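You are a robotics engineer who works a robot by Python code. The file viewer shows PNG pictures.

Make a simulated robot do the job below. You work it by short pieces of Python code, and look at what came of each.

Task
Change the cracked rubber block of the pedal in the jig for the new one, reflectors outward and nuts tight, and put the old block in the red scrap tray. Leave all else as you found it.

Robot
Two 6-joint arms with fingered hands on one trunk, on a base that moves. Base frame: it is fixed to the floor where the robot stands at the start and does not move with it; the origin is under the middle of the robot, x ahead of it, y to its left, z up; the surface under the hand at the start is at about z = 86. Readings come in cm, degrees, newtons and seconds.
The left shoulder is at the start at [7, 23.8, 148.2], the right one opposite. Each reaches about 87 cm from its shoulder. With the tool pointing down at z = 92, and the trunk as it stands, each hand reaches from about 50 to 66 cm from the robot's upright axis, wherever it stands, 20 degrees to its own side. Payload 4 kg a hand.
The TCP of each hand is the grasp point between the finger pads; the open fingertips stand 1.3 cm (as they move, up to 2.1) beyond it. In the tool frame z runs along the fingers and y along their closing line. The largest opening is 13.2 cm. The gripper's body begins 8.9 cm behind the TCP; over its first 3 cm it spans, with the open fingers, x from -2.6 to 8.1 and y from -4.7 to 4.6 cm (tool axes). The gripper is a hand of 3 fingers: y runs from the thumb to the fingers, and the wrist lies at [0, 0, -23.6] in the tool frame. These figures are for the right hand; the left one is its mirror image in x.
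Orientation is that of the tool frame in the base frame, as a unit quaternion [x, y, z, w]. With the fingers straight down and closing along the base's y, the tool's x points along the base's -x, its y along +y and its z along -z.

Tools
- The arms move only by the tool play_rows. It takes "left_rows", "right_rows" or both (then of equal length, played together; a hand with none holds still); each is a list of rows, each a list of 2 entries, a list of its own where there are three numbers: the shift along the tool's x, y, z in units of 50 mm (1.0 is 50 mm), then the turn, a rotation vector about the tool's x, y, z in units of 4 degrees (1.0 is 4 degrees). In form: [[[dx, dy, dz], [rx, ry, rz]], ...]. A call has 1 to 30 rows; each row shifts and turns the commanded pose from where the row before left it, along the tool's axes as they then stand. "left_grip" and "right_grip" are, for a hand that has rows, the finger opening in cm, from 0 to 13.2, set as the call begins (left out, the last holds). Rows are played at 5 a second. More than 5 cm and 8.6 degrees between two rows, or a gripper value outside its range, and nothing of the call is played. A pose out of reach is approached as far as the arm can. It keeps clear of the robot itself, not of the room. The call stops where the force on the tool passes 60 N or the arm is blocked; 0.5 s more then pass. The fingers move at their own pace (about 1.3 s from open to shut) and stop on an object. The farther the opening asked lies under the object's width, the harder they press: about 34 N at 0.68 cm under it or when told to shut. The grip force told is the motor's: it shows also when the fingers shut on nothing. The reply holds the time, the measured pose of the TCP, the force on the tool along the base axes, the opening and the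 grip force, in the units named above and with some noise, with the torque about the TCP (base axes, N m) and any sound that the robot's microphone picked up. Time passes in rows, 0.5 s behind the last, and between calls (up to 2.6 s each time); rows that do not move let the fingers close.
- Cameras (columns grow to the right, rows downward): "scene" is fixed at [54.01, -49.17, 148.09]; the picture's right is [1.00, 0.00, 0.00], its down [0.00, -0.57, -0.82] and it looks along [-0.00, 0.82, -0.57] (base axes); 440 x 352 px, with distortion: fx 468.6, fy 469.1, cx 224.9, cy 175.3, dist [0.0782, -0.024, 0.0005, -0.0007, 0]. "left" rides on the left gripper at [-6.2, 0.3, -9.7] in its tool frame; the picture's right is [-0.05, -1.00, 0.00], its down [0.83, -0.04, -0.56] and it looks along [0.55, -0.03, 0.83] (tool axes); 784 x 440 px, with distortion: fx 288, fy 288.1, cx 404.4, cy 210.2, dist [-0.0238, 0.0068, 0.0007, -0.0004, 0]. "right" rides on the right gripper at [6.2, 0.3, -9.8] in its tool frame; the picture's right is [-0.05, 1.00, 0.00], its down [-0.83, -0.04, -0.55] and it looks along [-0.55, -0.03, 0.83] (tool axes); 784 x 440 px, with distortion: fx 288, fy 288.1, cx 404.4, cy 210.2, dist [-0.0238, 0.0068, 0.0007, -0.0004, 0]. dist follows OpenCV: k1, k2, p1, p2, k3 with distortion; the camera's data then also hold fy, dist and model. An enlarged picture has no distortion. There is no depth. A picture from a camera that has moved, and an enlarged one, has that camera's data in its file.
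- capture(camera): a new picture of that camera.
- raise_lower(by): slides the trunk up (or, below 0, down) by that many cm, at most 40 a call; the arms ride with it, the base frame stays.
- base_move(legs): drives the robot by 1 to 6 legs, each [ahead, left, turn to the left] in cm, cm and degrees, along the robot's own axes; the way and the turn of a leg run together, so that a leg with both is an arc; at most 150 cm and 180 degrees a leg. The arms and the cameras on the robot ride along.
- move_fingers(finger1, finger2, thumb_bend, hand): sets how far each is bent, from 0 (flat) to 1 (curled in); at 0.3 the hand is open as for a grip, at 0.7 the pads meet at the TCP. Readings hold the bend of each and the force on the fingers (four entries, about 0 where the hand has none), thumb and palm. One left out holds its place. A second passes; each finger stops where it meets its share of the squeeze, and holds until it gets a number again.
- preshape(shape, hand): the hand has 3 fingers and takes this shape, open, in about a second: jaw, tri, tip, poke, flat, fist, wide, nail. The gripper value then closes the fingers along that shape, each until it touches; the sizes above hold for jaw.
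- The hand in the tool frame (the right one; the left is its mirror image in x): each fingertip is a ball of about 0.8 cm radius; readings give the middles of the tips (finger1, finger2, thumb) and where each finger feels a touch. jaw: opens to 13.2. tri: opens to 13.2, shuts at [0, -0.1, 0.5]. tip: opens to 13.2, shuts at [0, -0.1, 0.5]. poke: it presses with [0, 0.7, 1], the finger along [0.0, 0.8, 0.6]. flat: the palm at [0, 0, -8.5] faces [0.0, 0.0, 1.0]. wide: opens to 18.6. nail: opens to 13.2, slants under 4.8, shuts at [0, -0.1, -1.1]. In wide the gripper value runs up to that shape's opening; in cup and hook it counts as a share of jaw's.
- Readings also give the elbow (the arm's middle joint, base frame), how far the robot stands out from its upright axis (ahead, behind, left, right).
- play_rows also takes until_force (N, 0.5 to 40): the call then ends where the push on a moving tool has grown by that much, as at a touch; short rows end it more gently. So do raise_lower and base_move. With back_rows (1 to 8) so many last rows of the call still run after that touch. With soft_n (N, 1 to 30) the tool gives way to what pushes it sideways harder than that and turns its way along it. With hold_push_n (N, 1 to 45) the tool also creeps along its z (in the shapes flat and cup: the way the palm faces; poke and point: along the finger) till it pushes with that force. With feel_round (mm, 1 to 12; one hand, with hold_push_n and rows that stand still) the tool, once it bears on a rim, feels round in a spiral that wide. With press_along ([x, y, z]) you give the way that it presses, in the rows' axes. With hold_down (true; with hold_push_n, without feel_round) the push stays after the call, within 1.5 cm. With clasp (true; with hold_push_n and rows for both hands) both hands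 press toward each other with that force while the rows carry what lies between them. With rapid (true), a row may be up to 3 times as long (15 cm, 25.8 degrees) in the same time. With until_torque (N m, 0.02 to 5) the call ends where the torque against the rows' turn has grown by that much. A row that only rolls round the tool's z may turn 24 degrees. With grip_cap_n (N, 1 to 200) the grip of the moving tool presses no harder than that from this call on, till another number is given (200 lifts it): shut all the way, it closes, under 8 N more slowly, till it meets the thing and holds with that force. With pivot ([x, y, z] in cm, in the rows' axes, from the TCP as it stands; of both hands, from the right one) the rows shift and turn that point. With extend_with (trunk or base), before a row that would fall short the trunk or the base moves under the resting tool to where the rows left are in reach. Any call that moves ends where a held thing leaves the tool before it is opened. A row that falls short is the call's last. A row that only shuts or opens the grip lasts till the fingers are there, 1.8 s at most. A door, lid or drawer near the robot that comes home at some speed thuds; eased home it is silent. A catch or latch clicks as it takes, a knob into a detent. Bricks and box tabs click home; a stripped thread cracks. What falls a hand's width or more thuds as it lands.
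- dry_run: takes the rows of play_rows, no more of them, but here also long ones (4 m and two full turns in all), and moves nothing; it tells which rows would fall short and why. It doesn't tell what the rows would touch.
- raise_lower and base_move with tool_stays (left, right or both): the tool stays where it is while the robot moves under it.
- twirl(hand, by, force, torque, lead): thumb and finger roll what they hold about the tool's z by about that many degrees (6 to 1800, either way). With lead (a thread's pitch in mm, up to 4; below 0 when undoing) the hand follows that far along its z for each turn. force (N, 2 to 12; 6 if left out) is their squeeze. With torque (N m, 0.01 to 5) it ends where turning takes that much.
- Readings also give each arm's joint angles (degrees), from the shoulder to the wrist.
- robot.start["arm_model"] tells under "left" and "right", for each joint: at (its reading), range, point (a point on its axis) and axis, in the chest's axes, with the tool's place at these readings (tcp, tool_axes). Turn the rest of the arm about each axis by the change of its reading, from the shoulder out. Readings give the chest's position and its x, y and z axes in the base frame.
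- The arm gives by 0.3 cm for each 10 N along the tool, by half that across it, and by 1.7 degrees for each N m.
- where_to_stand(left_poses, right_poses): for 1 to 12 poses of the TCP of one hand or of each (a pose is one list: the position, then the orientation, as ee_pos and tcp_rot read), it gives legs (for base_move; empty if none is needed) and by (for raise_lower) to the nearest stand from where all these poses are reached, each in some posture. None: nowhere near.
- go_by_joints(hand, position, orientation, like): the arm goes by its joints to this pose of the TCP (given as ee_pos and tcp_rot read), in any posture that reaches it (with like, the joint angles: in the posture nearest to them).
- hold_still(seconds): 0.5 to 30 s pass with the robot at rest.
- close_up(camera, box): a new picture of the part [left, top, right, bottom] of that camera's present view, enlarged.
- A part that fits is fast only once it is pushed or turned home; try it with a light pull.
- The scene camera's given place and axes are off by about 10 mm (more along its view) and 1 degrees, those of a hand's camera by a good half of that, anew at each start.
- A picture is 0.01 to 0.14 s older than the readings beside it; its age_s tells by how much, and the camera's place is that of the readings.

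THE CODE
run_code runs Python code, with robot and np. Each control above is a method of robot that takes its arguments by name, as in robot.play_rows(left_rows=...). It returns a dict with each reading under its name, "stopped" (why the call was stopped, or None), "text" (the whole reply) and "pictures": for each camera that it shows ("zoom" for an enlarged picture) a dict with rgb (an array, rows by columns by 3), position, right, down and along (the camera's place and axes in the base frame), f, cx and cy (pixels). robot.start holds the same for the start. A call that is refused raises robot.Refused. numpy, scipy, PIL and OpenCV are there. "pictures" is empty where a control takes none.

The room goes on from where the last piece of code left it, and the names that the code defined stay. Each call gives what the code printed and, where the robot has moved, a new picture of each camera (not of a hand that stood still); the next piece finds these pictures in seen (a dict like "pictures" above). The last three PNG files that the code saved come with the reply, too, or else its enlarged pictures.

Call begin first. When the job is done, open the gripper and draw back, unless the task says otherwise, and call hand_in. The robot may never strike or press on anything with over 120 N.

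Request:
begin()

```text
The code runs in /workdir/runs/start0.
time_s: 0.0
left_ee_pos: [46.7, 22.36, 104.56]
left_tcp_rot: [0.0, 1.0, 0.001, -0.001]
left_contact_force: [0.5, 0.1, -0.7]
left_wrist_torque: [0.02, -0.01, 0.0]
left_width: 13.21
left_grip_force: 0.1
left_shape: jaw
left_bend: [0.3, 0.3, 0.3]
left_finger forces: [0.0, 0.0, 0.0, 0.0, 0.0, 0.0]
left_fingertips: [[-1.26, 7.48, 0.44], [1.18, 7.48, 0.52], [-0.05, -7.48, 0.42]]
left_joint angles: [11.8, -3.3, 0.0, 103.8, -3.6, -115.3, 89.1]
left_elbow: [16.31, 21.86, 117.63]
right_ee_pos: [60.85, -12.45, 115.32]
right_tcp_rot: [0.0, 1.0, -0.001, 0.0]
right_contact_force: [-0.5, -0.2, 0.2]
right_wrist_torque: [-0.01, -0.01, -0.03]
right_width: 13.18
right_grip_force: 0.0
right_shape: jaw
right_bend: [0.3, 0.3, 0.3]
right_finger forces: [0.0, 0.1, 0.0, 0.0, 0.1, 0.1]
right_fingertips: [[1.14, 7.39, 0.57], [-1.17, 7.44, 0.49], [0.08, -7.47, 0.35]]
right_joint angles: [44.7, -14.4, 0.0, 70.5, -11.3, -115.6, -84.7]
right_elbow: [31.12, -15.69, 128.26]
trunk travel left (down, up): [-92.7, 1.3]
robot x, y, heading: [0.01, -0.01, -0.2]
stands out: [65.1, 23.5, 30.6, 30.4]
chest position: [0.39, 0.08, 148.09]
chest axes: [[1.0, 0.0, -0.0029], [0.0, 1.0, -0.0003], [0.0029, 0.0003, 1.0]]
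at 0 s; pictures: scene, right, left
```

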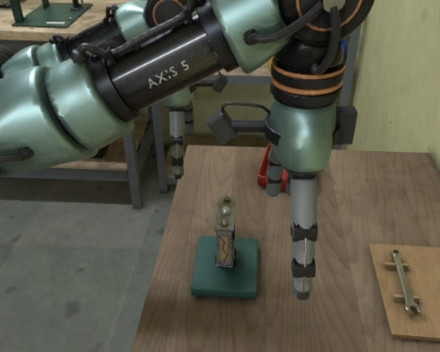

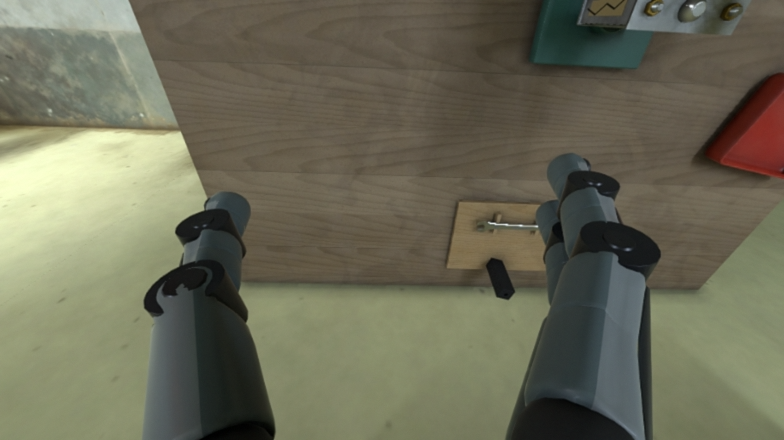

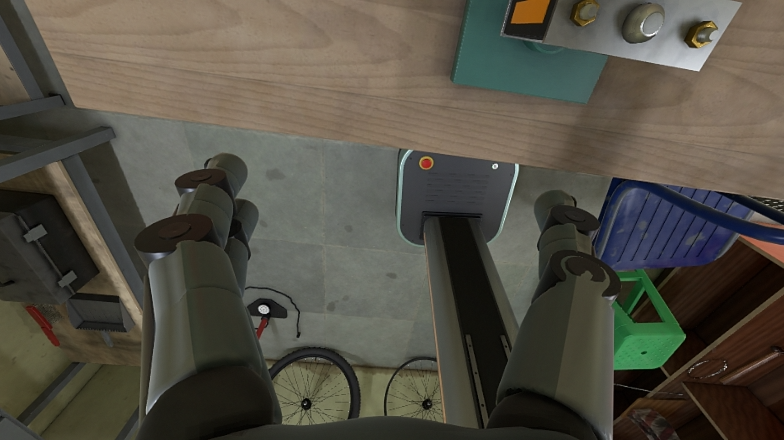

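```python
import numpy as np, cv2
from PIL import Image
print(robot.start.keys())
for k,v in robot.start['pictures'].items():
    print(k,{a:(b if a!='rgb' else b.shape) for a,b in v.items()})
print(robot.start['arm_model'])
r=robot.close_up(camera='scene',box=[170,180,290,310])
Image.fromarray(r['pictures']['zoom']['rgb']).save('a.png')
print({a:(b if a!='rgb' else b.shape) for a,b in r['pictures']['zoom'].items()})
r=robot.close_up(camera='scene',box=[330,230,440,350])
Image.fromarray(r['pictures']['zoom']['rgb']).save('b.png')
r=robot.close_up(camera='right',box=[430,180,590,310])
Image.fromarray(r['pictures']['zoom']['rgb']).save('c.png')
```

```text
dict_keys(['stopped', 'text', 'time_s', 'left_ee_pos', 'left_tcp_rot', 'left_contact_force', 'left_wrist_torque', 'left_width', 'left_grip_force', 'left_shape', 'left_bend', 'left_finger forces', 'left_fingertips', 'left_joint angles', 'left_elbow', 'right_ee_pos', 'right_tcp_rot', 'right_contact_force', 'right_wrist_torque', 'right_width', 'right_grip_force', 'right_shape', 'right_bend', 'right_finger forces', 'right_fingertips', 'right_joint angles', 'right_elbow', 'trunk travel left (down, up)', 'robot x, y, heading', 'stands out', 'chest position', 'chest axes', 'pictures', 'arm_model'])
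scene {'position': array([ 54.01, -49.17, 148.09]), 'right': array([1.    , 0.0035, 0.    ]), 'down': array([ 0.002 , -0.5705, -0.8213]), 'along': array([-0.0029,  0.8213, -0.5705]), 'f': 468.6, 'cx': 224.9, 'cy': 175.3, 'fy': 469.1, 'dist': array([ 0.0782, -0.024 ,  0.0005, -0.0007,  0.    ]), 'model': 'radial', 'age_s': 0.106, 'rgb': (352, 440, 3)}
right {'position': array([ 54.74, -12.17, 125.1 ]), 'right': array([0.0516, 0.9986, 0.    ]), 'down': array([ 0.8311, -0.043 ,  0.5544]), 'along': array([ 0.5537, -0.0286, -0.8322]), 'f': 288.0, 'cx': 404.4, 'cy': 210.2, 'fy': 288.1, 'dist': array([-0.0238,  0.0068,  0.0007, -0.0004,  0.    ]), 'model': 'radial', 'age_s': 0.076, 'rgb': (440, 784, 3)}
left {'position': array([ 52.85,  22.66, 114.08]), 'right': array([ 5.250e-02, -9.986e-01,  4.000e-04]), 'down': array([-0.8324, -0.0436,  0.5526]), 'along': array([-0.5518, -0.0294, -0.8335]), 'f': 288.0, 'cx': 404.4, 'cy': 210.2, 'fy': 288.1, 'dist': array([-0.0238,  0.0068,  0.0007, -0.0004,  0.    ]), 'model': 'radial', 'age_s': 0.089, 'rgb': (440, 784, 3)}
{'left': {'at': [11.82, -3.3, 0.0, 103.8, -3.59, -115.33, 89.13], 'range': [[-66.0, 170.0], [-23.0, 147.0], [0.0, 0.0], [2.0, 144.0], [-164.0, 164.0], [-115.0, 115.0], [-172.0, 172.0]], 'point': [[6.58, 16.74, 0.07], [6.58, 23.72, 0.07], [8.57, 23.17, -9.32], [16.15, 21.89, -30.61], [26.54, 21.86, -28.91], [45.86, 22.15, -19.59], [45.9, 22.15, -25.09]], 'axis': [[0.0, -1.0, -0.0003], [0.9782, -0.0001, 0.2077], [0.0, 0.0, 0.0], [-0.0119, -0.9984, 0.0559], [-0.9005, -0.0136, -0.4347], [0.0153, -0.9999, -0.0005], [-0.0077, -0.0006, 1.0]], 'slides': [False, False, False, False, False, False, False], 'tcp': [46.04, 22.17, -43.22], 'tool_axes': [[-1.0, -0.0001, -0.0077], [-0.0001, 1.0, 0.0006], [0.0077, 0.0006, -1.0]]}, 'right':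 {'at': [44.69, -14.39, 0.0, 70.53, -11.32, -115.55, -84.71], 'range': [[-66.0, 170.0], [-23.0, 147.0], [0.0, 0.0], [2.0, 144.0], [-164.0, 164.0], [-115.0, 115.0], [-172.0, 172.0]], 'point': [[6.58, -16.83, 0.06], [6.58, -23.81, 0.06], [13.15, -21.42, -6.55], [30.59, -15.84, -19.84], [40.86, -14.3, -18.08], [60.08, -12.53, -8.73], [60.11, -12.53, -14.23]], 'axis': [[0.0, -1.0, -0.0003], [-0.7089, 0.0002, -0.7053], [0.0, 0.0, 0.0], [0.1753, -0.9686, -0.1765], [0.8961, 0.0827, 0.436], [0.0918, -0.9958, 0.0002], [0.0052, 0.0003, -1.0]], 'slides': [False, False, False, False, False, False, False], 'tcp': [60.21, -12.52, -32.36], 'tool_axes': [[-1.0, 0.0003, -0.0052], [0.0003, 1.0, 0.0003], [0.0052, 0.0003, -1.0]]}}
{'position': array([ 54.01, -49.17, 148.09]), 'right': array([1.    , 0.0035, 0.    ]), 'down': array([ 0.002 , -0.5705, -0.8213]), 'along': array([-0.0029,  0.8213, -0.5705]), 'f': 1274.0, 'cx': 206.1, 'cy': -12.9, 'age_s': 0.106, 'rgb': (351, 440, 3)}
at 0 s; pictures: a.png, b.png, c.png
```

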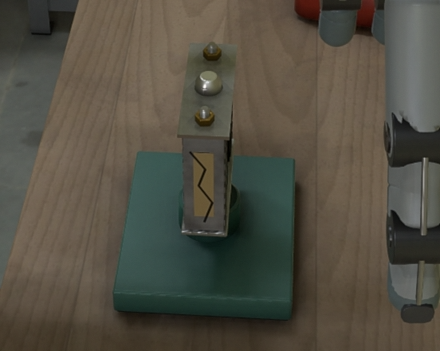

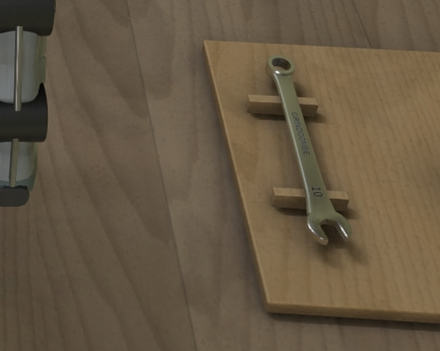

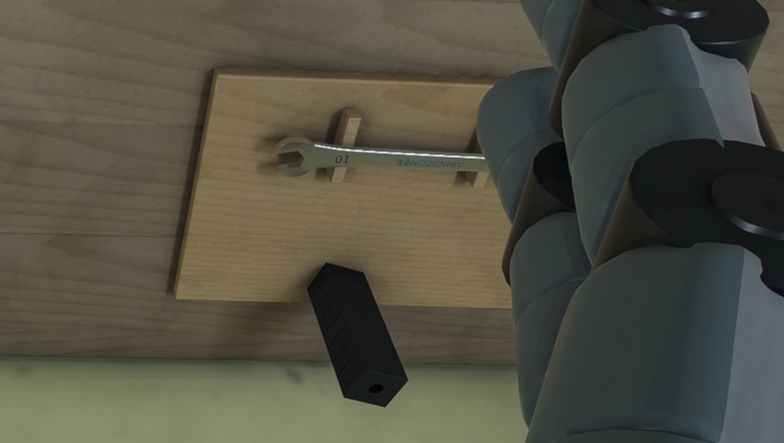

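```python
from scipy.spatial.transform import Rotation as Rot
import json, time
S={'r':robot.start}
def upd(r):
    S['r']={**S['r'],**{k:v for k,v in r.items() if k not in('pictures',)}}
    return r
def pose(h):
    return np.array(S['r'][h+'_ee_pos'],float), Rot.from_quat(S['r'][h+'_tcp_rot'])
def ray(p,u,v):
    fy=p.get('fy',p['f'])
    K=np.array([[p['f'],0,p['cx']],[0,fy,p['cy']],[0,0,1.]])
    d=np.array(p.get('dist',np.zeros(5)),float)
    x,y=cv2.undistortPoints(np.array([[[u,v]]],float),K,d)[0,0]
    w=np.array(p['along'])+x*np.array(p['right'])+y*np.array(p['down'])
    return np.array(p['position'],float), w/np.linalg.norm(w)
def onz(p,u,v,z):
    o,w=ray(p,u,v); return o+w*(z-o[2])/w[2]
def proj(p,X):
    X=np.atleast_2d(np.array(X,float))-np.array(p['position'])
    c=np.stack([X@np.array(p['right']),X@np.array(p['down']),X@np.array(p['along'])],1)
    fy=p.get('fy',p['f'])
    K=np.array([[p['f'],0,p['cx']],[0,fy,p['cy']],[0,0,1.]])
    d=np.array(p.get('dist',np.zeros(5)),float)
    return cv2.projectPoints(c,np.zeros(3),np.zeros(3),K,d)[0][:,0]
def tri(obs):
    A=np.zeros((3,3));b=np.zeros(3);R=[]
    for p,u,v in obs:
        o,w=ray(p,u,v);M=np.eye(3)-np.outer(w,w);A+=M;b+=M@o;R.append((M,o))
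    X=np.linalg.solve(A,b)
    return X,[round(float(np.linalg.norm(M@(X-o))),2) for M,o in R]
def zoom(cam,box,name=None):
    r=robot.close_up(camera=cam,box=[int(x) for x in box]);p=r['pictures']['zoom']
    if name: Image.fromarray(p['rgb']).save(name)
    return p
Z0l=zoom('left',[480,0,760,130],'a.png')
Z0r=zoom('right',[520,0,784,150],'b.png')
P0=robot.start['pictures']
print(tri([(P0['left'],643,21),(P0['right'],692,10),(P0['scene'],226.5,210)]))
print(onz(P0['right'],532,64,87),onz(P0['right'],640,68,87))
print(onz(P0['right'],458,202,87),onz(P0['right'],447,268,87),onz(P0['right'],497,266,87))
print(onz(P0['scene'],370,244,87),onz(P0['scene'],392,336,87))
print(onz(P0['right'],710,158,87))
```

```text
(array([54.22150108, 11.28710073, 98.14017887]), [0.71, 1.14, 0.77])
[59.86600997  2.87073272 87.        ] [60.8597501  16.12278459 87.        ]
[78.9841727  -5.04062499 87.        ] [93.23158281 -6.31961271 87.        ] [93.21993107  2.82863243 87.        ]
[80.98260218 16.33319961 87.        ] [79.14910111 -3.70367238 87.        ]
[73.28641666 31.05947071 87.        ]
at 0 s; pictures: a.png, b.png
```

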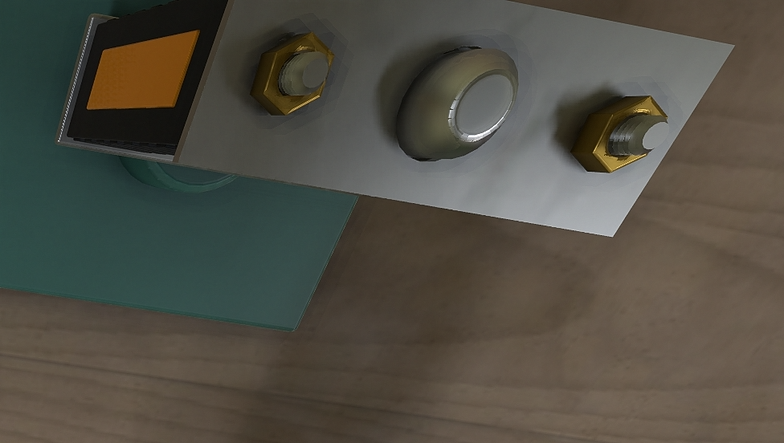

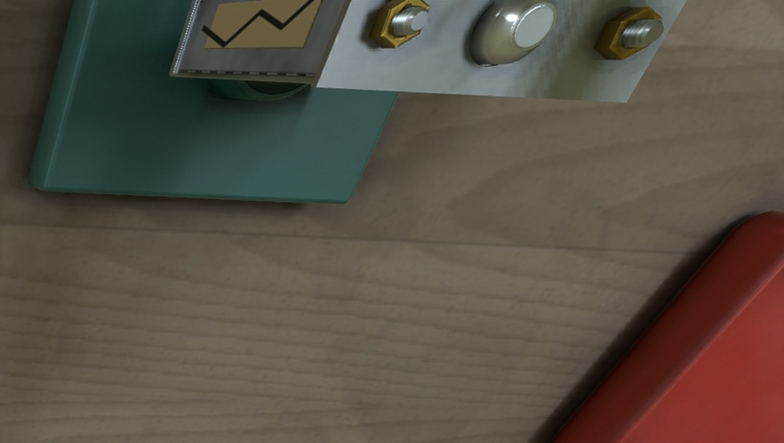

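```python
from scipy.optimize import least_squares
AM=robot.start['arm_model']
def fk(h,q):
    m=AM[h];R=np.eye(3);t=np.zeros(3)
    for i in range(7):
        a=np.array(m['axis'][i],float)
        if np.linalg.norm(a)<.5: continue
        a/=np.linalg.norm(a);p=np.array(m['point'][i])
        Ri=Rot.from_rotvec(a*np.radians(q[i]-m['at'][i])).as_matrix()
        t=t+R@(p-Ri@p);R=R@Ri
    return R@np.array(m['tcp'])+t, R@np.array(m['tool_axes']).T
IDX=[0,1,3,4,5,6]
def chest():
    return np.array(S['r']['chest position']),np.array(S['r']['chest axes']).T
def ik(h,p,R,q0=None,ch=None):
    c,C=ch or chest()
    pc=C.T@(np.array(p)-c);Rc=C.T@R.as_matrix()
    q0=np.array(q0 if q0 is not None else S['r'][h+'_joint angles'],float)
    rg=np.array(AM[h]['range'])[IDX]
    def f(x):
        q=np.zeros(7);q[IDX]=x;P,M=fk(h,q)
        return np.r_[P-pc,Rot.from_matrix(M.T@Rc).as_rotvec()*30]
    s=least_squares(f,np.clip(q0[IDX],rg[:,0]+.1,rg[:,1]-.1),bounds=(rg[:,0],rg[:,1]),max_nfev=60)
    q=np.zeros(7);q[IDX]=s.x
    return q,float(np.linalg.norm(s.fun))
RD=Rot.from_quat([0,1,0,0])
def down(yaw=0,pitch=0,roll=0):
    # yaw about base z; pitch>0 tips the fingers toward the (yawed) +x
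    return Rot.from_euler('z',yaw,degrees=True)*Rot.from_euler('y',-pitch,degrees=True)*Rot.from_euler('x',roll,degrees=True)*RD
def rows_between(p0,R0,p1,R1,step=3.0,ang=7.0,n=None):
    p0=np.array(p0,float);p1=np.array(p1,float)
    rv=(R0.inv()*R1).as_rotvec()
    if n is None: n=max(1,int(np.ceil(max(np.linalg.norm(p1-p0)/step,np.degrees(np.linalg.norm(rv))/ang))))
    rows=[]
    for i in range(n):
        Ri=R0*Rot.from_rotvec(rv*i/n)
        rows.append([(Ri.inv().apply((p1-p0)/n)/5).tolist(),(np.degrees(rv)/n/4).tolist()])
    return rows
ZR=[[0,0,0],[0,0,0]]
def brief(h):
    r=S['r'];p,R=pose(h)
    print(h,'p',p,'z',np.round(R.apply([0,0,1]),3),'y',np.round(R.apply([0,1,0]),3),'F',r[h+'_contact_force'],'T',r[h+'_wrist_torque'],'w',r[h+'_width'],'g',r[h+'_grip_force'],'q',r[h+'_joint angles'],'stop',r['stopped'])
def play(h,rows,grip=None,**kw):
    r=None
    for i in range(0,len(rows),30):
        a={h+'_rows':rows[i:i+30]}
        if grip is not None: a[h+'_grip']=grip
        r=upd(robot.play_rows(**a,**kw))
        if r['stopped']: print('STOPPED',r['stopped']);break
    return r
def move(h,p=None,R=None,step=3.0,ang=7.0,grip=None,fine=0,quiet=False,**kw):
    p0,R0=pose(h)
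    p=p0 if p is None else np.array(p,float);R=R0 if R is None else R
    r=play(h,rows_between(p0,R0,p,R,step,ang),grip,**kw)
    for k in range(fine):
        p0,R0=pose(h)
        if r['stopped'] or (np.linalg.norm(p-p0)<.05 and np.degrees((R0.inv()*R).magnitude())<.3): break
        r=play(h,rows_between(p0,R0,p,R,step,ang)+[ZR])
    if not quiet: brief(h)
    return r
for z in [89,93,98,103,108,115]:
    out=[]
    for x in range(40,76,4):
        q,e=ik('right',[x,-5,z],down());out.append('%d:%s'%(x,'%.0f'%q[5] if e<.1 else '--'))
    print(z,out)
for y in [-20,-10,0,5,10,15,20]:
    out=[]
    for x in range(40,76,4):
        q,e=ik('right',[x,y,99],down());out.append('%d:%s'%(x,'%.0f/%.0f'%(q[1],q[5]) if e<.1 else '--'))
    print(y,out)
```

```text
89 ['40:--', '44:--', '48:-81', '52:-77', '56:-68', '60:--', '64:--', '68:--', '72:--']
93 ['40:--', '44:--', '48:--', '52:-85', '56:-80', '60:--', '64:--', '68:--', '72:--']
98 ['40:--', '44:--', '48:--', '52:--', '56:-90', '60:-83', '64:--', '68:--', '72:--']
103 ['40:--', '44:--', '48:--', '52:--', '56:-99', '60:-93', '64:-79', '68:--', '72:--']
108 ['40:--', '44:--', '48:--', '52:--', '56:--', '60:-102', '64:-93', '68:--', '72:--']
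115 ['40:--', '44:--', '48:--', '52:--', '56:--', '60:-112', '64:-104', '68:--', '72:--']
-20 ['40:-9/-107', '44:-7/-106', '48:-6/-104', '52:-5/-102', '56:-5/-98', '60:-4/-93', '64:-4/-83', '68:--', '72:--']
-10 ['40:--', '44:--', '48:-22/-100', '52:-19/-98', '56:-17/-95', '60:-14/-89', '64:-12/-72', '68:--', '72:--']
0 ['40:--', '44:--', '48:--', '52:--', '56:--', '60:-22/-78', '64:--', '68:--', '72:--']
5 ['40:--', '44:--', '48:--', '52:--', '56:--', '60:--', '64:--', '68:--', '72:--']
10 ['40:--', '44:--', '48:--', '52:--', '56:--', '60:--', '64:--', '68:--', '72:--']
15 ['40:--', '44:--', '48:--', '52:--', '56:--', '60:--', '64:--', '68:--', '72:--']
20 ['40:--', '44:--', '48:--', '52:--', '56:--', '60:--', '64:--', '68:--', '72:--']
at 0 s; pictures: none, as the robot has not moved
```

```python
for uv in [(245,282),(700,290),(130,0),(205,195),(784,200)]: print(uv,onz(P0['right'],*uv,86).round(1))
for uv in [(75,107),(400,147),(784,197),(18,0)]: print(uv,onz(P0['left'],*uv,86).round(1))
cands=[([57,14,107],down(0,0)),([57,14,108],down(45,0)),([58,13,108],down(90,0)),([58,12,108],down(-45,0)),([56,12,108],down(-90,0)),
([54,12,109],down(0,15)),([54,12,109],Rot.from_euler('y',-15,degrees=True)*down(90)),([54,12,109],Rot.from_euler('y',-15,degrees=True)*down(-90)),([54,12,109],Rot.from_euler('y',-15,degrees=True)*down(180)),([54,12,109],Rot.from_euler('y',-15,degrees=True)*down(-135))]
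for p,R in cands:
    q,e=ik('left',p,R);print(p,q.round(0),round(e,2))
```

```text
(245, 282) [ 96.1 -45.8  86. ]
(700, 290) [103.4  45.9  86. ]
(130, 0) [ 51.1 -42.5  86. ]
(205, 195) [ 76.2 -45.   86. ]
(784, 200) [81.9 48.3 86. ]
(75, 107) [44.5 53.9 86. ]
(400, 147) [42.  22.5 86. ]
(784, 197) [ 38.4 -22.2  86. ]
(18, 0) [52.8 53.5 86. ]
[57, 14, 107] [  32.  -13.    0.   76.  -12. -108.   93.] 0.0
[57, 14, 108] [  33.  -13.    0.   77.  -12. -110.  138.] 0.0
[58, 13, 108] [  30.  -16.    0.   83.  -17. -110.  172.] 5.66
[58, 12, 108] [  35.  -15.    0.   72.  -13. -108.   50.] 0.0
[56, 12, 108] [  31.  -17.    0.   78.  -15. -110.    3.] 0.0
[54, 12, 109] [  17.  -23.    0.  100.  -23. -101.   86.] 0.16
[54, 12, 109] [  15.  -23.    0.  102.  -23. -101.  172.] 1.95
[54, 12, 109] [  17.  -23.    0.  100.  -23. -101.   -4.] 0.16
[54, 12, 109] [  17.  -23.    0.  100.  -23. -101.  -94.] 0.15
[54, 12, 109] [  17.  -23.    0.  100.  -23. -101.  -49.] 0.15
at 0 s; pictures: none, as the robot has not moved
```

```python
import pickle,os
VL=[]
def snap(h,store=None,boxes=()):
    r=upd(robot.hold_still(seconds=0.5))
    c=robot.capture(camera=h);p=c['pictures'][h]
    P,R=pose(h)
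    d={'h':h,'p':P,'R':R,'pic':p,'q':S['r'][h+'_joint angles'],'z':[]}
    for b in boxes: d['z'].append(zoom(h,b))
    if store is not None: store.append(d)
    return d
def boxaround(p,X,half):
    u,v=proj(p,X)[0];hw=half;hh=half*440/784
    u=np.clip(u,hw,784-hw);v=np.clip(v,hh,440-hh)
    return [int(round(u-hw)),int(round(v-hh)),int(round(u+hw)),int(round(v+hh))]
def look(h,X,half=100,store=None,name=None):
    d=snap(h,store)
    z=zoom(h,boxaround(d['pic'],X,half),name);d['z'].append(z)
    return d
PED=np.array([54.2,11.3,97.5])
move('left',[52,20,107],down(0,5))
move('left',[57,13,107],down(0,0))
d=look('left',PED,130,VL,'a.png')
print({k:v for k,v in robot.capture(camera='left').items() if k!='pictures'})
move('left',[56,13,107],down(-90,0))
d=look('left',PED,130,VL,'b.png')
move('left',[54,14,107],Rot.from_euler('y',-8,degrees=True)*down(-179))
d=look('left',PED,130,VL,'c.png')
```

```text
left p [ 51.75  19.82 107.16] z [ 0.09  -0.002 -0.996] y [ 0.     1.    -0.002] F [0.1, 0.3, -0.2] T [0.01, 0.03, -0.02] w 13.21 g 0.0 q [18.5, -7.4, 0.0, 99.0, -7.7, -112.2, 88.8] stop None
left p [ 54.68  16.35 106.99] z [ 0.048 -0.002 -0.999] y [-0.002  1.    -0.002] F [-0.6, 0.3, 0.2] T [0.02, -0.01, -0.01] w 13.21 g 0.1 q [25.1, -11.8, 0.0, 88.1, -11.6, -110.4, 90.5] stop None
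{'stopped': None, 'text': 'taken', 'taken': ''}
left p [ 54.65  16.34 107.05] z [ 0.044 -0.003 -0.999] y [ 0.024  1.    -0.001] F [0.2, 0.7, 0.4] T [0.01, 0.01, -0.05] w 13.21 g 0.0 q [25.1, -11.9, 0.0, 88.3, -11.6, -110.7, 89.0] stop None
left p [ 54.45  16.04 107.13] z [ 0.044  0.004 -0.999] y [0.084 0.996 0.008] F [-0.3, -0.3, -0.3] T [0.0, 0.02, 0.0] w 13.21 g 0.2 q [25.0, -12.3, 0.0, 88.3, -12.4, -110.8, 85.5] stop None
at 7 s; pictures: scene, left, a.png, b.png, c.png
```

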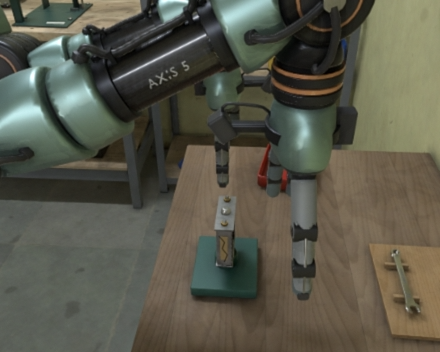

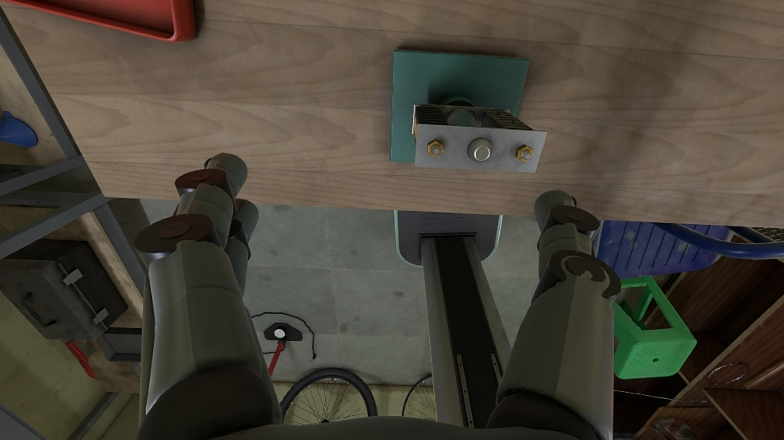

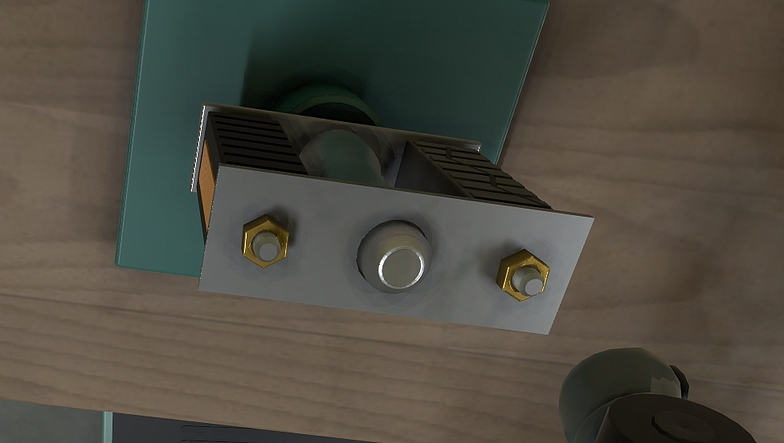

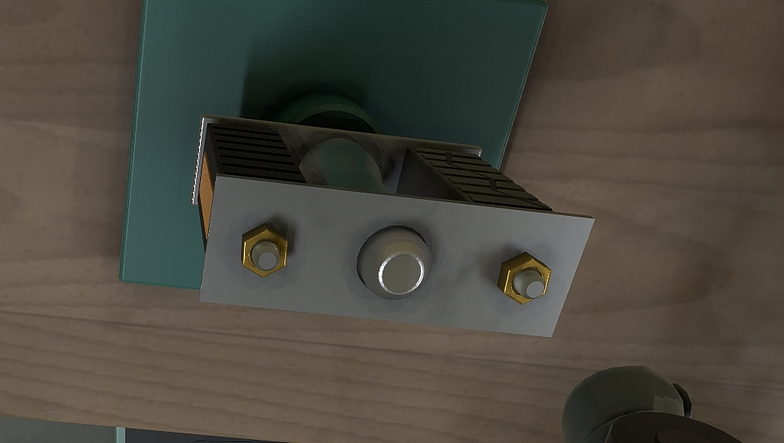

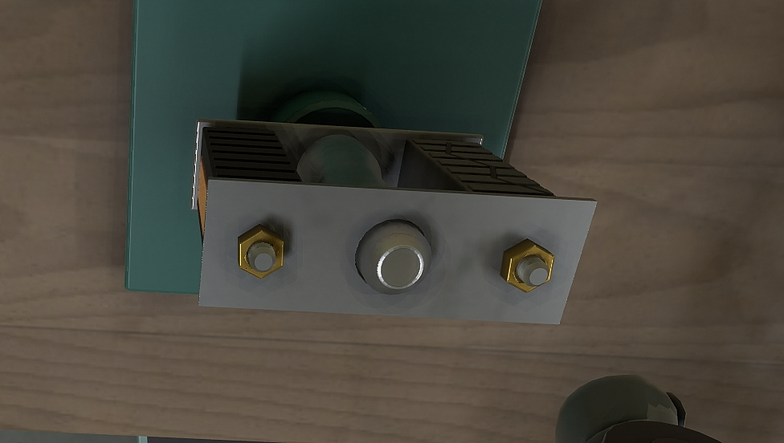

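```python
p0,R0=pose('left')
r=robot.dry_run(left_rows=rows_between(p0,R0,[57,13,107],down(0)))
print(r['text'])
r=robot.dry_run(left_rows=rows_between(p0,R0,[56,13,107],down(-90)))
print(r['text']); print(r.keys())
```

```text
left hand would fall short: row 1, 2 (row 1: the arm would meet the robot's body; short by 2.0 cm and 3.0 degrees; no clear posture reaches the last pose from here; it does with the base 0.0 cm ahead and -10.0 to the left; it does with the tool turned by [-15.0, 0.0, 0.0] degrees about the base axes; with extend_with the robot looks for a place from which the rows are in reach)
left fingertips at the last pose, as now bent (base frame): [[58.3, 20.6, 106.5], [55.9, 20.6, 106.5], [57.1, 5.7, 106.6]]
left hand would fall short: row 1, 2, 3 (row 1: the arm would meet the robot's body; short by 0.2 cm and 5.0 degrees; no clear posture reaches the last pose from here; it does with the base -7.1 cm ahead and -7.1 to the left; it does with the tool turned by [0.0, 15.0, 0.0] degrees about the base axes; with extend_with the robot looks for a place from which the rows are in reach)
left fingertips at the last pose, as now bent (base frame): [[63.5, 12.0, 106.6], [63.5, 14.4, 106.6], [48.6, 13.2, 106.7]]
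dict_keys(['stopped', 'text', 'left hand would fall short', 'left fingertips at the last pose, as now bent (base frame)', 'pictures'])
at 7 s; pictures: scene
```

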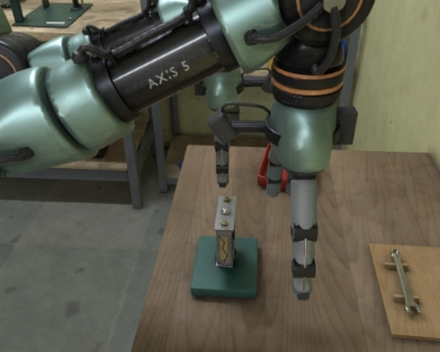

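```python
def move(h,p=None,R=None,step=3.0,ang=7.0,grip=None,fine=0,quiet=False,check=True,**kw):
    p0,R0=pose(h)
    p=p0 if p is None else np.array(p,float);R=R0 if R is None else R
    r=play(h,rows_between(p0,R0,p,R,step,ang),grip,**kw)
    for k in range(fine):
        p0,R0=pose(h)
        if r['stopped'] or (np.linalg.norm(p-p0)<.05 and np.degrees((R0.inv()*R).magnitude())<.3): break
        r=play(h,rows_between(p0,R0,p,R,step,ang)+[ZR])
    p0,R0=pose(h)
    if not quiet: brief(h)
    if check and 'until_force' not in kw and (np.linalg.norm(p-p0)>.8 or np.degrees((R0.inv()*R).magnitude())>3):
        print(r['text']); raise RuntimeError('fell short')
    return r
def base(legs,**kw):
    r=upd(robot.base_move(legs=legs,**kw));print('base',r['robot x, y, heading'],r['stopped'],r['chest position']);return r
r=base([[-2,-10,0]]);print(r['text'])
move('left',[55,11,107],down(0,0))
d=look('left',PED,130,VL,'a.png')
move('left',[54.5,11,107],down(-90,0))
d=look('left',PED,130,VL,'b.png')
move('left',[54,11,107],down(-179))
d=look('left',PED,130,VL,'c.png')
```

```text
base [-2.04, -9.75, -0.2] None [-1.6, -10.09, 148.13]
time_s: 8.6
left_ee_pos: [52.41, 6.08, 107.13]
left_tcp_rot: [0.041, 0.999, 0.004, 0.022]
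left_contact_force: [0.0, 0.3, 0.8]
left_wrist_torque: [0.03, 0.01, 0.01]
left_width: 13.21
left_grip_force: 0.1
left_shape: jaw
left_bend: [0.3, 0.3, 0.3]
left_finger forces: [0.1, 0.0, 0.0, 0.0, 0.1, 0.0]
left_fingertips: [[-1.26, 7.48, 0.44], [1.18, 7.48, 0.52], [-0.05, -7.48, 0.42]]
left_joint angles: [25.1, -12.2, 0.0, 88.2, -12.3, -110.7, 85.5]
left_elbow: [21.06, 6.96, 121.25]
right_ee_pos: [58.93, -22.69, 115.4]
right_tcp_rot: [0.0, 1.0, 0.0, 0.0]
right_contact_force: [-0.1, 0.2, 0.2]
right_wrist_torque: [-0.02, 0.02, -0.04]
right_width: 13.18
right_grip_force: 0.1
right_shape: jaw
right_bend: [0.3, 0.3, 0.3]
right_finger forces: [0.0, 0.0, 0.0, 0.0, 0.0, 0.0]
right_fingertips: [[1.14, 7.39, 0.57], [-1.17, 7.44, 0.49], [0.08, -7.47, 0.35]]
right_joint angles: [44.7, -14.3, 0.0, 70.5, -11.3, -115.6, -84.7]
right_elbow: [29.01, -25.89, 128.2]
trunk travel left (down, up): [-92.7, 1.3]
robot x, y, heading: [-2.04, -9.75, -0.2]
stands out: [65.1, 24.8, 30.0, 30.7]
chest position: [-1.6, -10.09, 148.13]
chest axes: [[1.0, 0.0011, -0.0027], [-0.0011, 1.0, 0.0017], [0.0027, -0.0017, 1.0]]
left p [ 55.08  11.64 107.13] z [-0.    -0.002 -1.   ] y [ 0.004  1.    -0.002] F [0.0, 0.4, -0.4] T [-0.03, -0.03, 0.01] w 13.21 g 0.1 q [31.4, -3.2, 0.0, 79.5, -2.7, -110.8, 90.3] stop None
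left p [ 54.55  10.82 107.19] z [-0.001  0.001 -1.   ] y [ 1.    -0.01  -0.001] F [0.0, 0.4, 0.3] T [-0.03, -0.06, -0.01] w 13.21 g 0.0 q [30.4, -4.5, 0.0, 81.4, -4.1, -111.7, 0.1] stop None
left p [ 54.    10.93 107.  ] z [ 0.  0. -1.] y [ 0.02 -1.    0.  ] F [-0.5, 0.1, -0.8] T [-0.02, -0.01, 0.04] w 13.21 g 0.0 q [29.2, -4.4, 0.0, 82.9, -4.1, -112.0, -88.4] stop None
at 18 s; pictures: scene, right, left, a.png, b.png, c.png
```

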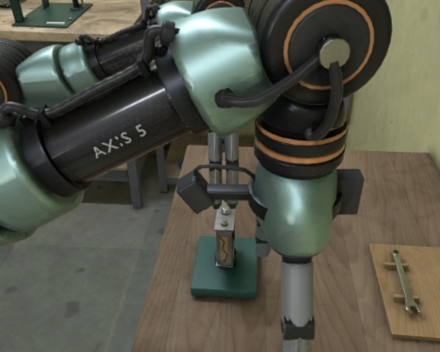

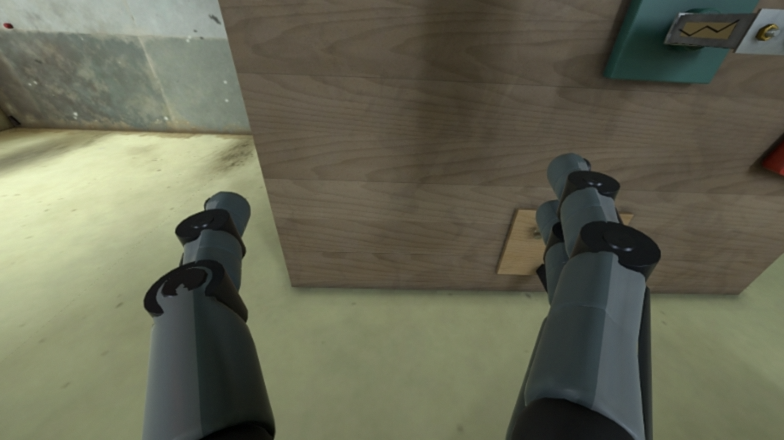

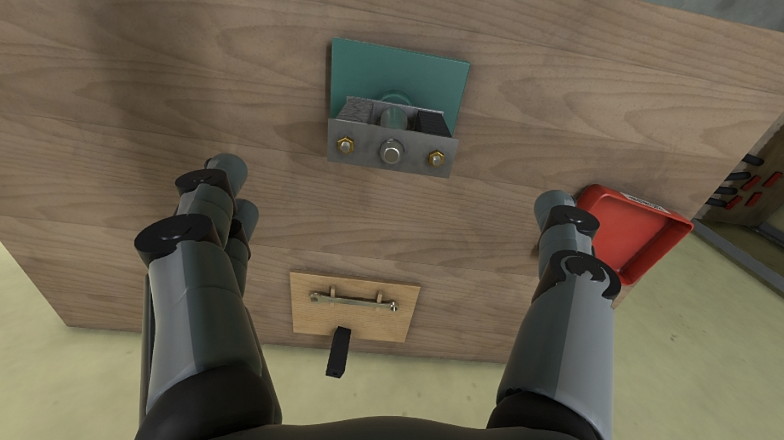

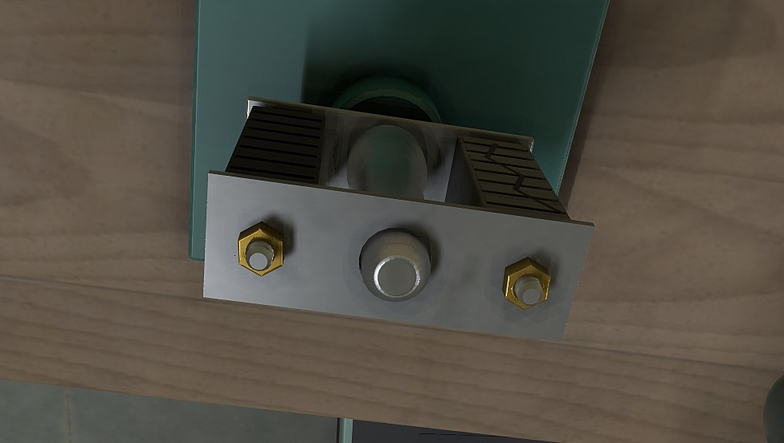

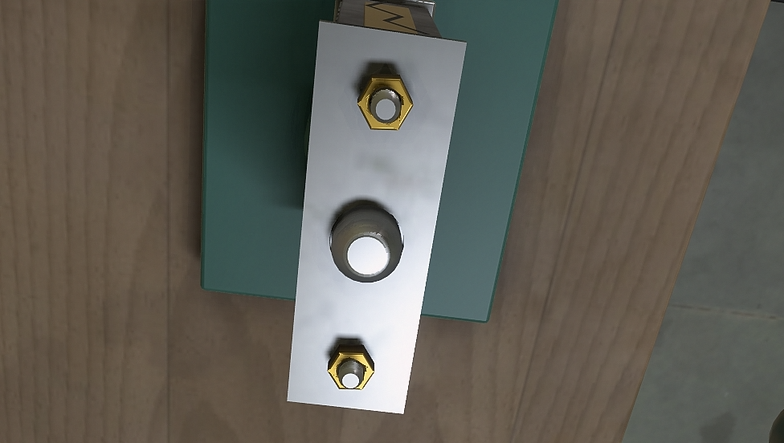

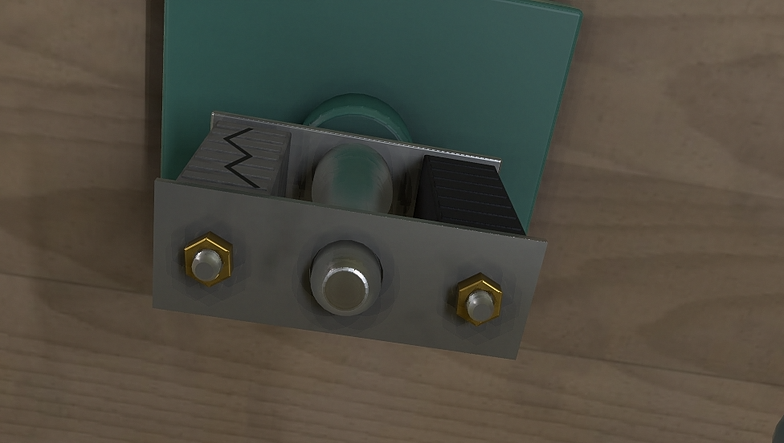

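```python
def tilt(rx=0,ry=0,yaw=0): return Rot.from_rotvec(np.radians([rx,ry,0]))*down(yaw)
poses=[([50,12,108],tilt(0,-25,-179)),([54,18,107],tilt(-25,-5,-179)),([54,6,107],tilt(18,-10,-135)),([55,11,104],tilt(0,0,-135)),([54,19,106],tilt(-28,-5,-90)),([56,13,112],tilt(0,-10,-45)),([55,11,104],tilt(0,0,45))]
for p,R in poses:
    q,e=ik('left',p,R);print(q.round(0),round(e,2))
ims=[]
for p,R in poses:
    try: move('left',p,R)
    except RuntimeError as e: print(e); continue
    d=look('left',PED,130,VL)
print(len(VL))
def sheet(pics,name,cols=2,scale=1.0):
    ims=[p['rgb'] if isinstance(p,dict) else p for p in pics]
    H=max(i.shape[0] for i in ims);W=max(i.shape[1] for i in ims)
    rows=(len(ims)+cols-1)//cols
    o=np.zeros((H*rows,W*cols,3),np.uint8)
    for k,i in enumerate(ims): o[(k//cols)*H:(k//cols)*H+i.shape[0],(k%cols)*W:(k%cols)*W+i.shape[1]]=i
    if scale!=1: o=cv2.resize(o,None,fx=scale,fy=scale,interpolation=cv2.INTER_AREA)
    Image.fromarray(o).save(name)
sheet([d['z'][0] for d in VL[6:10]],'a.png');sheet([d['z'][0] for d in VL[10:]],'b.png')
```

```text
[  5.  -5.   0. 114.  -5. -94. -91.] 0.0
[  26.   20.    0.   79.   44. -101.  -87.] 0.0
[ 23. -23.   0.  84. -40. -98. -47.] 0.25
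[  30.   -4.    0.   75.   -3. -105.  -44.] 0.0
[ 26.  22.   0.  75.  49. -99.  -1.] 0.0
[  29.   -1.    0.   92.   -1. -111.   45.] 0.0
[  61.  -18.    0.    2.  -32.  -72. -172.] 20.41
left p [ 50.04  11.93 107.87] z [ 0.424 -0.004 -0.906] y [ 0.016 -1.     0.012] F [0.3, -0.7, 1.1] T [-0.02, 0.03, 0.0] w 13.21 g 0.0 q [4.9, -5.3, 0.0, 114.5, -4.9, -94.0, -91.1] stop None
left p [ 54.04  18.21 107.18] z [ 0.087 -0.419 -0.904] y [-0.003 -0.907  0.42 ] F [-0.4, 0.1, 0.2] T [0.01, -0.01, 0.01] w 13.21 g 0.0 q [25.5, 20.6, 0.0, 80.9, 45.0, -101.6, -86.1] stop None
left p [ 53.92  10.03 106.93] z [ 0.209  0.066 -0.976] y [ 0.509 -0.86   0.051] F [0.5, 0.5, -0.1] T [-0.03, 0.01, 0.02] w 13.21 g 0.0 q [20.3, -10.1, 0.0, 94.7, -14.3, -102.6, -61.3] stop None
time_s: 23.6
left_ee_pos: [53.92, 10.03, 106.93]
left_tcp_rot: [0.958, 0.265, 0.11, -0.004]
left_contact_force: [0.5, 0.5, -0.1]
left_wrist_torque: [-0.03, 0.01, 0.02]
left_width: 13.21
left_grip_force: 0.0
left_shape: jaw
left_bend: [0.3, 0.3, 0.3]
left_finger forces: [0.0, 0.0, 0.0, 0.0, 0.1, 0.1]
left_fingertips: [[-1.26, 7.48, 0.44], [1.18, 7.48, 0.52], [-0.05, -7.48, 0.42]]
left_joint angles: [20.3, -10.1, 0.0, 94.7, -14.3, -102.6, -61.3]
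left_elbow: [18.55, 8.22, 119.84]
left hand out of reach, approached as far as the arm can: row 7 (row 7: the arm would meet the robot's body; short by 1.3 cm and 6.0 degrees)
right_ee_pos: [58.93, -22.33, 115.24]
right_tcp_rot: [-0.001, 1.0, -0.001, 0.0]
right_contact_force: [0.2, 0.3, 0.7]
right_wrist_torque: [0.0, 0.0, -0.03]
right_width: 13.18
right_grip_force: 0.0
right_shape: jaw
right_bend: [0.3, 0.3, 0.3]
right_finger forces: [0.0, 0.0, 0.1, 0.0, 0.1, 0.0]
right_fingertips: [[1.14, 7.39, 0.57], [-1.17, 7.44, 0.49], [0.08, -7.47, 0.35]]
right_joint angles: [44.6, -14.4, 0.0, 70.6, -11.3, -115.6, -84.7]
right_elbow: [28.87, -25.74, 128.19]
left joints allow a turn about the tool's z of: [110.0, -230.0]
trunk travel left (down, up): [-92.7, 1.3]
robot x, y, heading: [-2.04, -9.71, -0.2]
stands out: [65.1, 24.8, 30.2, 30.4]
chest position: [-1.53, -9.72, 148.12]
chest axes: [[1.0, 0.0016, -0.0031], [-0.0016, 1.0, -0.0006], [0.0031, 0.0006, 1.0]]
fell short
left p [ 55.07  10.84 104.05] z [-0.001  0.002 -1.   ] y [ 0.706 -0.708 -0.002] F [-0.3, 0.5, -0.1] T [0.01, 0.01, 0.02] w 13.21 g 0.0 q [29.8, -4.3, 0.0, 76.4, -4.0, -106.0, -44.1] stop None
left p [ 53.96  19.17 105.98] z [ 0.085 -0.469 -0.879] y [0.996 0.023 0.085] F [-0.7, 0.2, -0.4] T [0.03, 0.02, 0.02] w 13.21 g 0.1 q [25.7, 22.4, 0.0, 76.1, 49.3, -98.7, 0.0] stop None
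left p [ 55.9   12.72 111.89] z [ 0.174 -0.007 -0.985] y [0.698 0.706 0.118] F [-0.7, 0.2, -0.1] T [0.0, -0.02, -0.01] w 13.21 g 0.1 q [28.6, -1.8, 0.0, 92.9, -1.4, -111.3, 44.9] stop None
left p [ 55.    11.07 103.95] z [-0.005  0.007 -1.   ] y [-0.712  0.702  0.008] F [-0.7, 0.4, 0.7] T [0.01, 0.04, 0.01] w 13.21 g 0.1 q [30.2, -3.9, 0.0, 75.6, -3.8, -105.9, 136.2] stop None
12
at 35 s; pictures: scene, left, a.png, b.png
```

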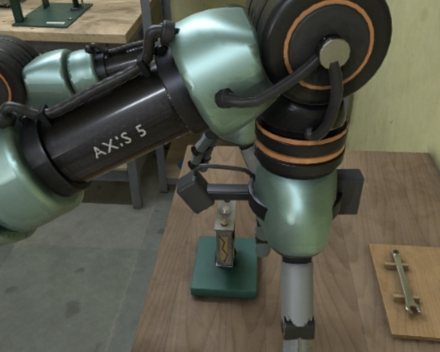

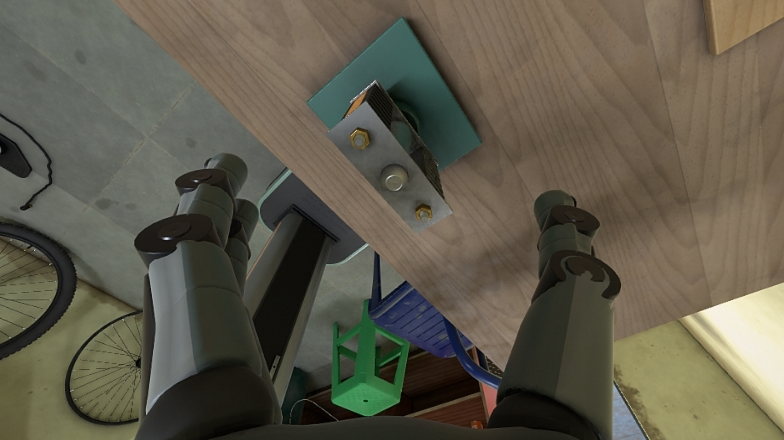

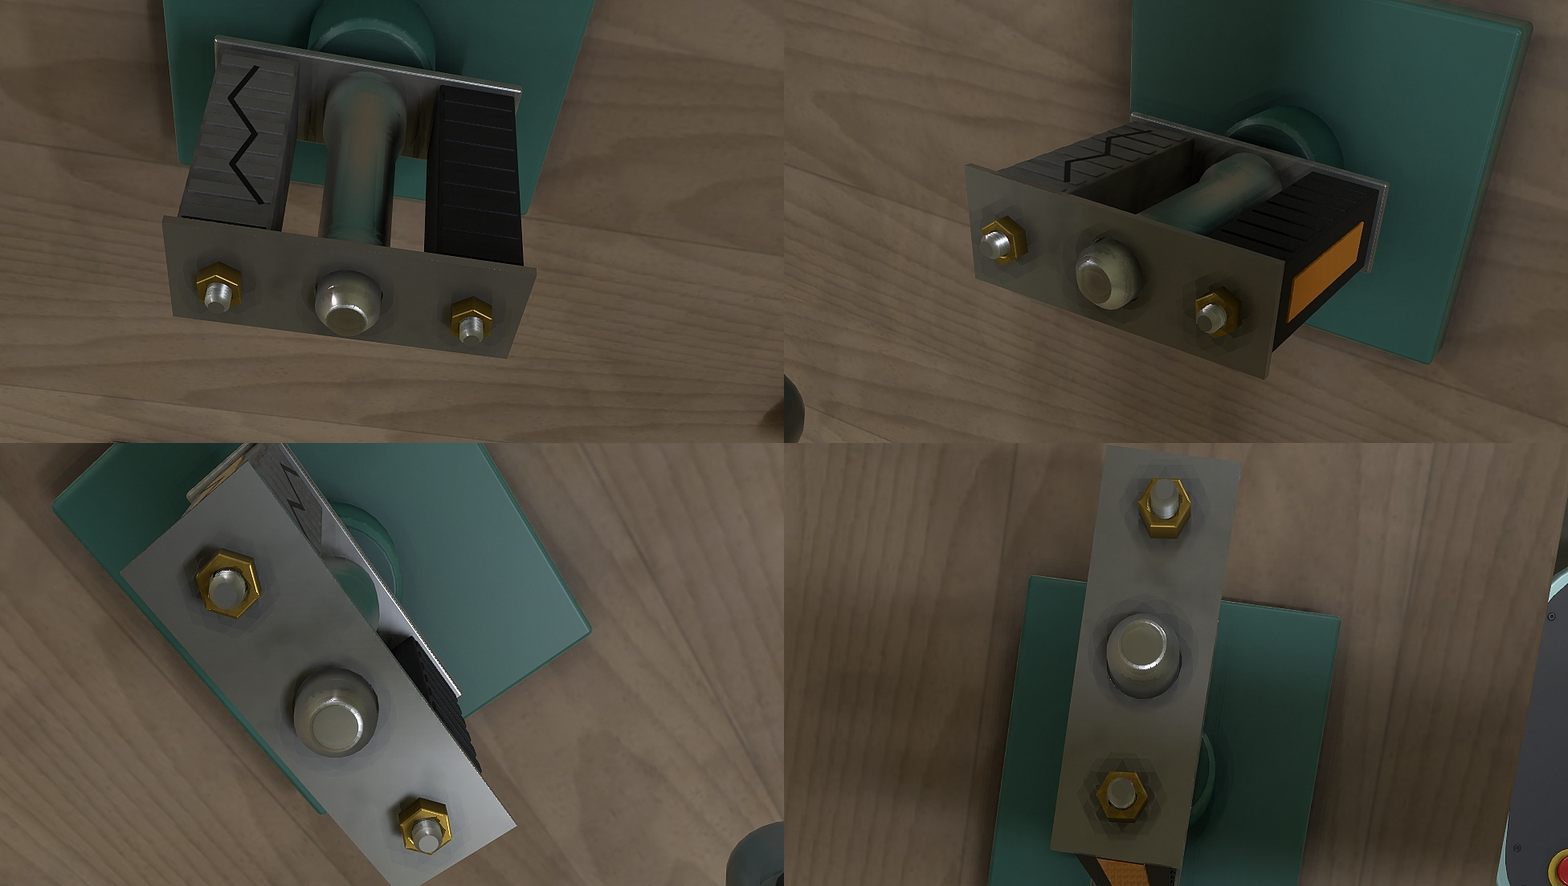

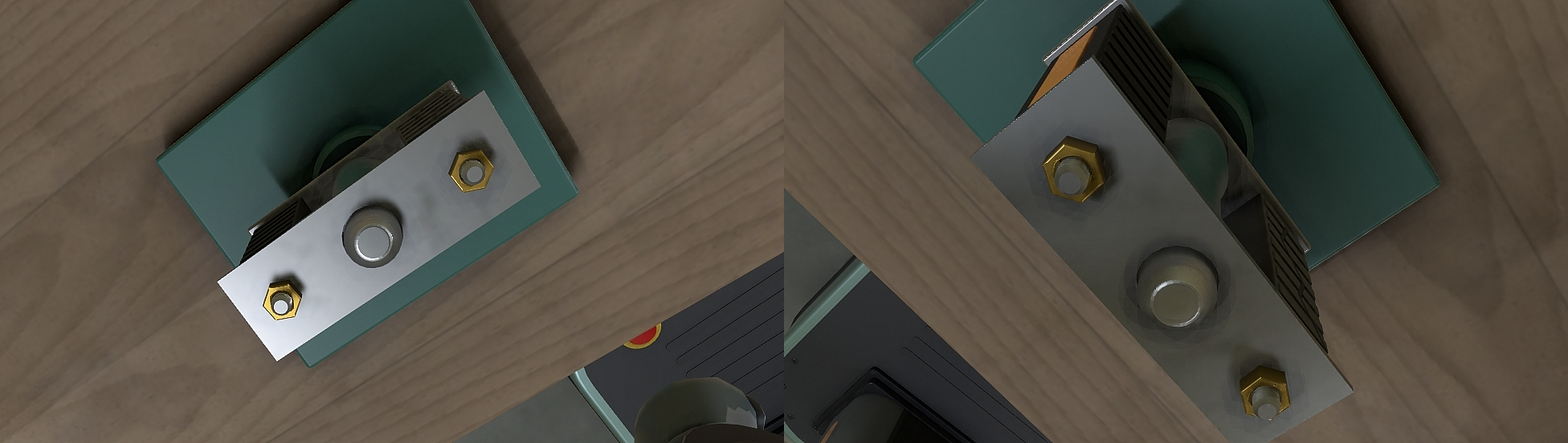

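```python
OBS={3:dict(A=(208,175),B=(594,226),C=(562,342),D=(203,297),RG=(259,261),RC=(532,296),CAP=(397,277)),
4:dict(B=(320,21),C=(466,42),D=(404,414),A=(287,401),RC=(385,107),RG=(350,380),CAP=(368,255)),
5:dict(C=(155,181),D=(547,242),A=(517,359),B=(153,307),RC=(205,270),RG=(481,311),CAP=(346,289)),
6:dict(C=(163,219),D=(536,271),A=(507,358),B=(173,315),RC=(215,303),RG=(471,336),CAP=(347,319)),
7:dict(C=(181,166),D=(499,263),A=(481,378),B=(191,277),RC=(205,248),RG=(422,322),CAP=(313,279)),
8:dict(C=(250,18),D=(516,383),B=(121,128),RC=(226,151),RG=(428,397),CAP=(337,284)),
9:dict(RC=(380,46),RG=(337,349),CAP=(359,202),C=(457,20),A=(267,407),D=(397,422)),
10:dict(A=(218,282),D=(277,361),C=(541,186),B=(485,90),RG=(283,305),RC=(474,173),CAP=(374,243)),
11:dict(A=(308,58),D=(187,156),B=(569,392),RG=(287,182),RC=(483,409),CAP=(391,302))}
def camM(p): return np.array([p['right'],p['down'],p['along']],float).T
for k in OBS:
    d=VL[k];z=d['z'][0]
    print(k,d['R'].inv().apply(z['position']-d['p']).round(3),Rot.from_matrix(d['R'].as_matrix().T@camM(z)).as_rotvec(degrees=True).round(2),z['f'],z['cx'],z['cy'])
CAL={'left':np.zeros(6),'right':np.zeros(6),'scene':np.zeros(6)}
def corr(p,c):
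    M=camM(p);M2=M@Rot.from_rotvec(np.radians(c[3:])).as_matrix()
    q=dict(p);q['position']=np.array(p['position'])+M@c[:3];q['right'],q['down'],q['along']=M2.T
    return q
names=['A','B','C','D','RG','RC','CAP']
X0=np.array([tri([(VL[k]['z'][0],*OBS[k][n]) for k in OBS if n in OBS[k]])[0] for n in names])
ks=list(OBS)
def res(x,pv=True):
    c=x[:6];X=x[6:27].reshape(7,3);E=x[27:].reshape(-1,6);o=[]
    for j,k in enumerate(ks):
        p=corr(VL[k]['z'][0],c+E[j])
        ns=list(OBS[k]);uv=proj(p,X[[names.index(n) for n in ns]])
        o.append((uv-np.array([OBS[k][n] for n in ns])).ravel()/1.0)
    o.append((E/np.array([.03]*3+[.08]*3)).ravel());o.append(c/np.array([.5]*3+[.6]*3))
    return np.concatenate(o)
s=least_squares(res,np.r_[np.zeros(6),X0.ravel(),np.zeros(6*len(ks))])
cov=np.linalg.inv(s.jac.T@s.jac);sd=np.sqrt(np.diag(cov))
print('cal',s.x[:6].round(3),sd[:6].round(3),'cost',s.cost,len(s.fun))
PT=dict(zip(names,s.x[6:27].reshape(7,3)))
for i,n in enumerate(names): print(n,PT[n].round(3),sd[6+3*i:9+3*i].round(3))
print(s.x[27:].reshape(-1,6).round(3))
CAL['left']=s.x[:6].copy()
```

```text
3 [-6.285  0.634 -9.685] [-25.85  27.31 -89.85] 859.8 374.7 421.5
4 [-6.093  0.327 -9.679] [-25.73  27.25 -90.15] 859.3 380.6 451.4
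5 [-6.164  0.147 -9.51 ] [-25.91  27.18 -90.02] 859.3 383.6 454.5
6 [-6.236  0.258 -9.714] [-25.7   27.51 -89.98] 857.9 423.2 514.2
7 [-6.248  0.289 -9.534] [-25.92  27.37 -90.06] 857.6 489.9 529.7
8 [-6.056  0.281 -9.466] [-26.07  27.17 -90.  ] 859.0 338.2 439.6
9 [-6.038  0.408 -9.64 ] [-26.01  27.21 -90.17] 854.5 350.2 628.0
10 [-6.128  0.518 -9.601] [-25.98  27.33 -90.05] 857.9 247.2 439.9
11 [-6.442  0.398 -9.575] [-25.95  27.26 -89.89] 860.6 423.3 385.3
cal [ 0.198  0.047 -1.46   0.687  0.913 -0.21 ] [0.062 0.08  0.166 0.155 0.208 0.27 ] cost 56.48384181816276 180
A [56.22  15.004 98.906] [0.024 0.028 0.073]
B [55.548  6.213 98.901] [0.037 0.041 0.075]
C [52.577  6.451 98.887] [0.038 0.042 0.073]
D [53.244 15.224 98.862] [0.028 0.029 0.072]
RG [54.639 13.805 99.779] [0.02  0.022 0.075]
RC [54.175  7.611 99.798] [0.031 0.033 0.076]
CAP [54.386 10.732 99.709] [0.02  0.019 0.075]
[[-0.003 -0.029  0.003  0.076 -0.013  0.019]
 [-0.036  0.022  0.048 -0.051 -0.087 -0.023]
 [-0.016 -0.003 -0.034  0.021 -0.04  -0.019]
 [-0.001  0.001  0.019  0.007  0.003 -0.004]
 [ 0.021  0.021 -0.003 -0.038  0.043  0.045]
 [ 0.017 -0.042 -0.058  0.098  0.073 -0.047]
 [-0.008 -0.008  0.008  0.001 -0.03   0.044]
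 [ 0.006  0.023  0.008 -0.069  0.016  0.014]
 [ 0.02   0.016  0.004 -0.032  0.051 -0.033]]
at 35 s; pictures: none, as the robot has not moved
```

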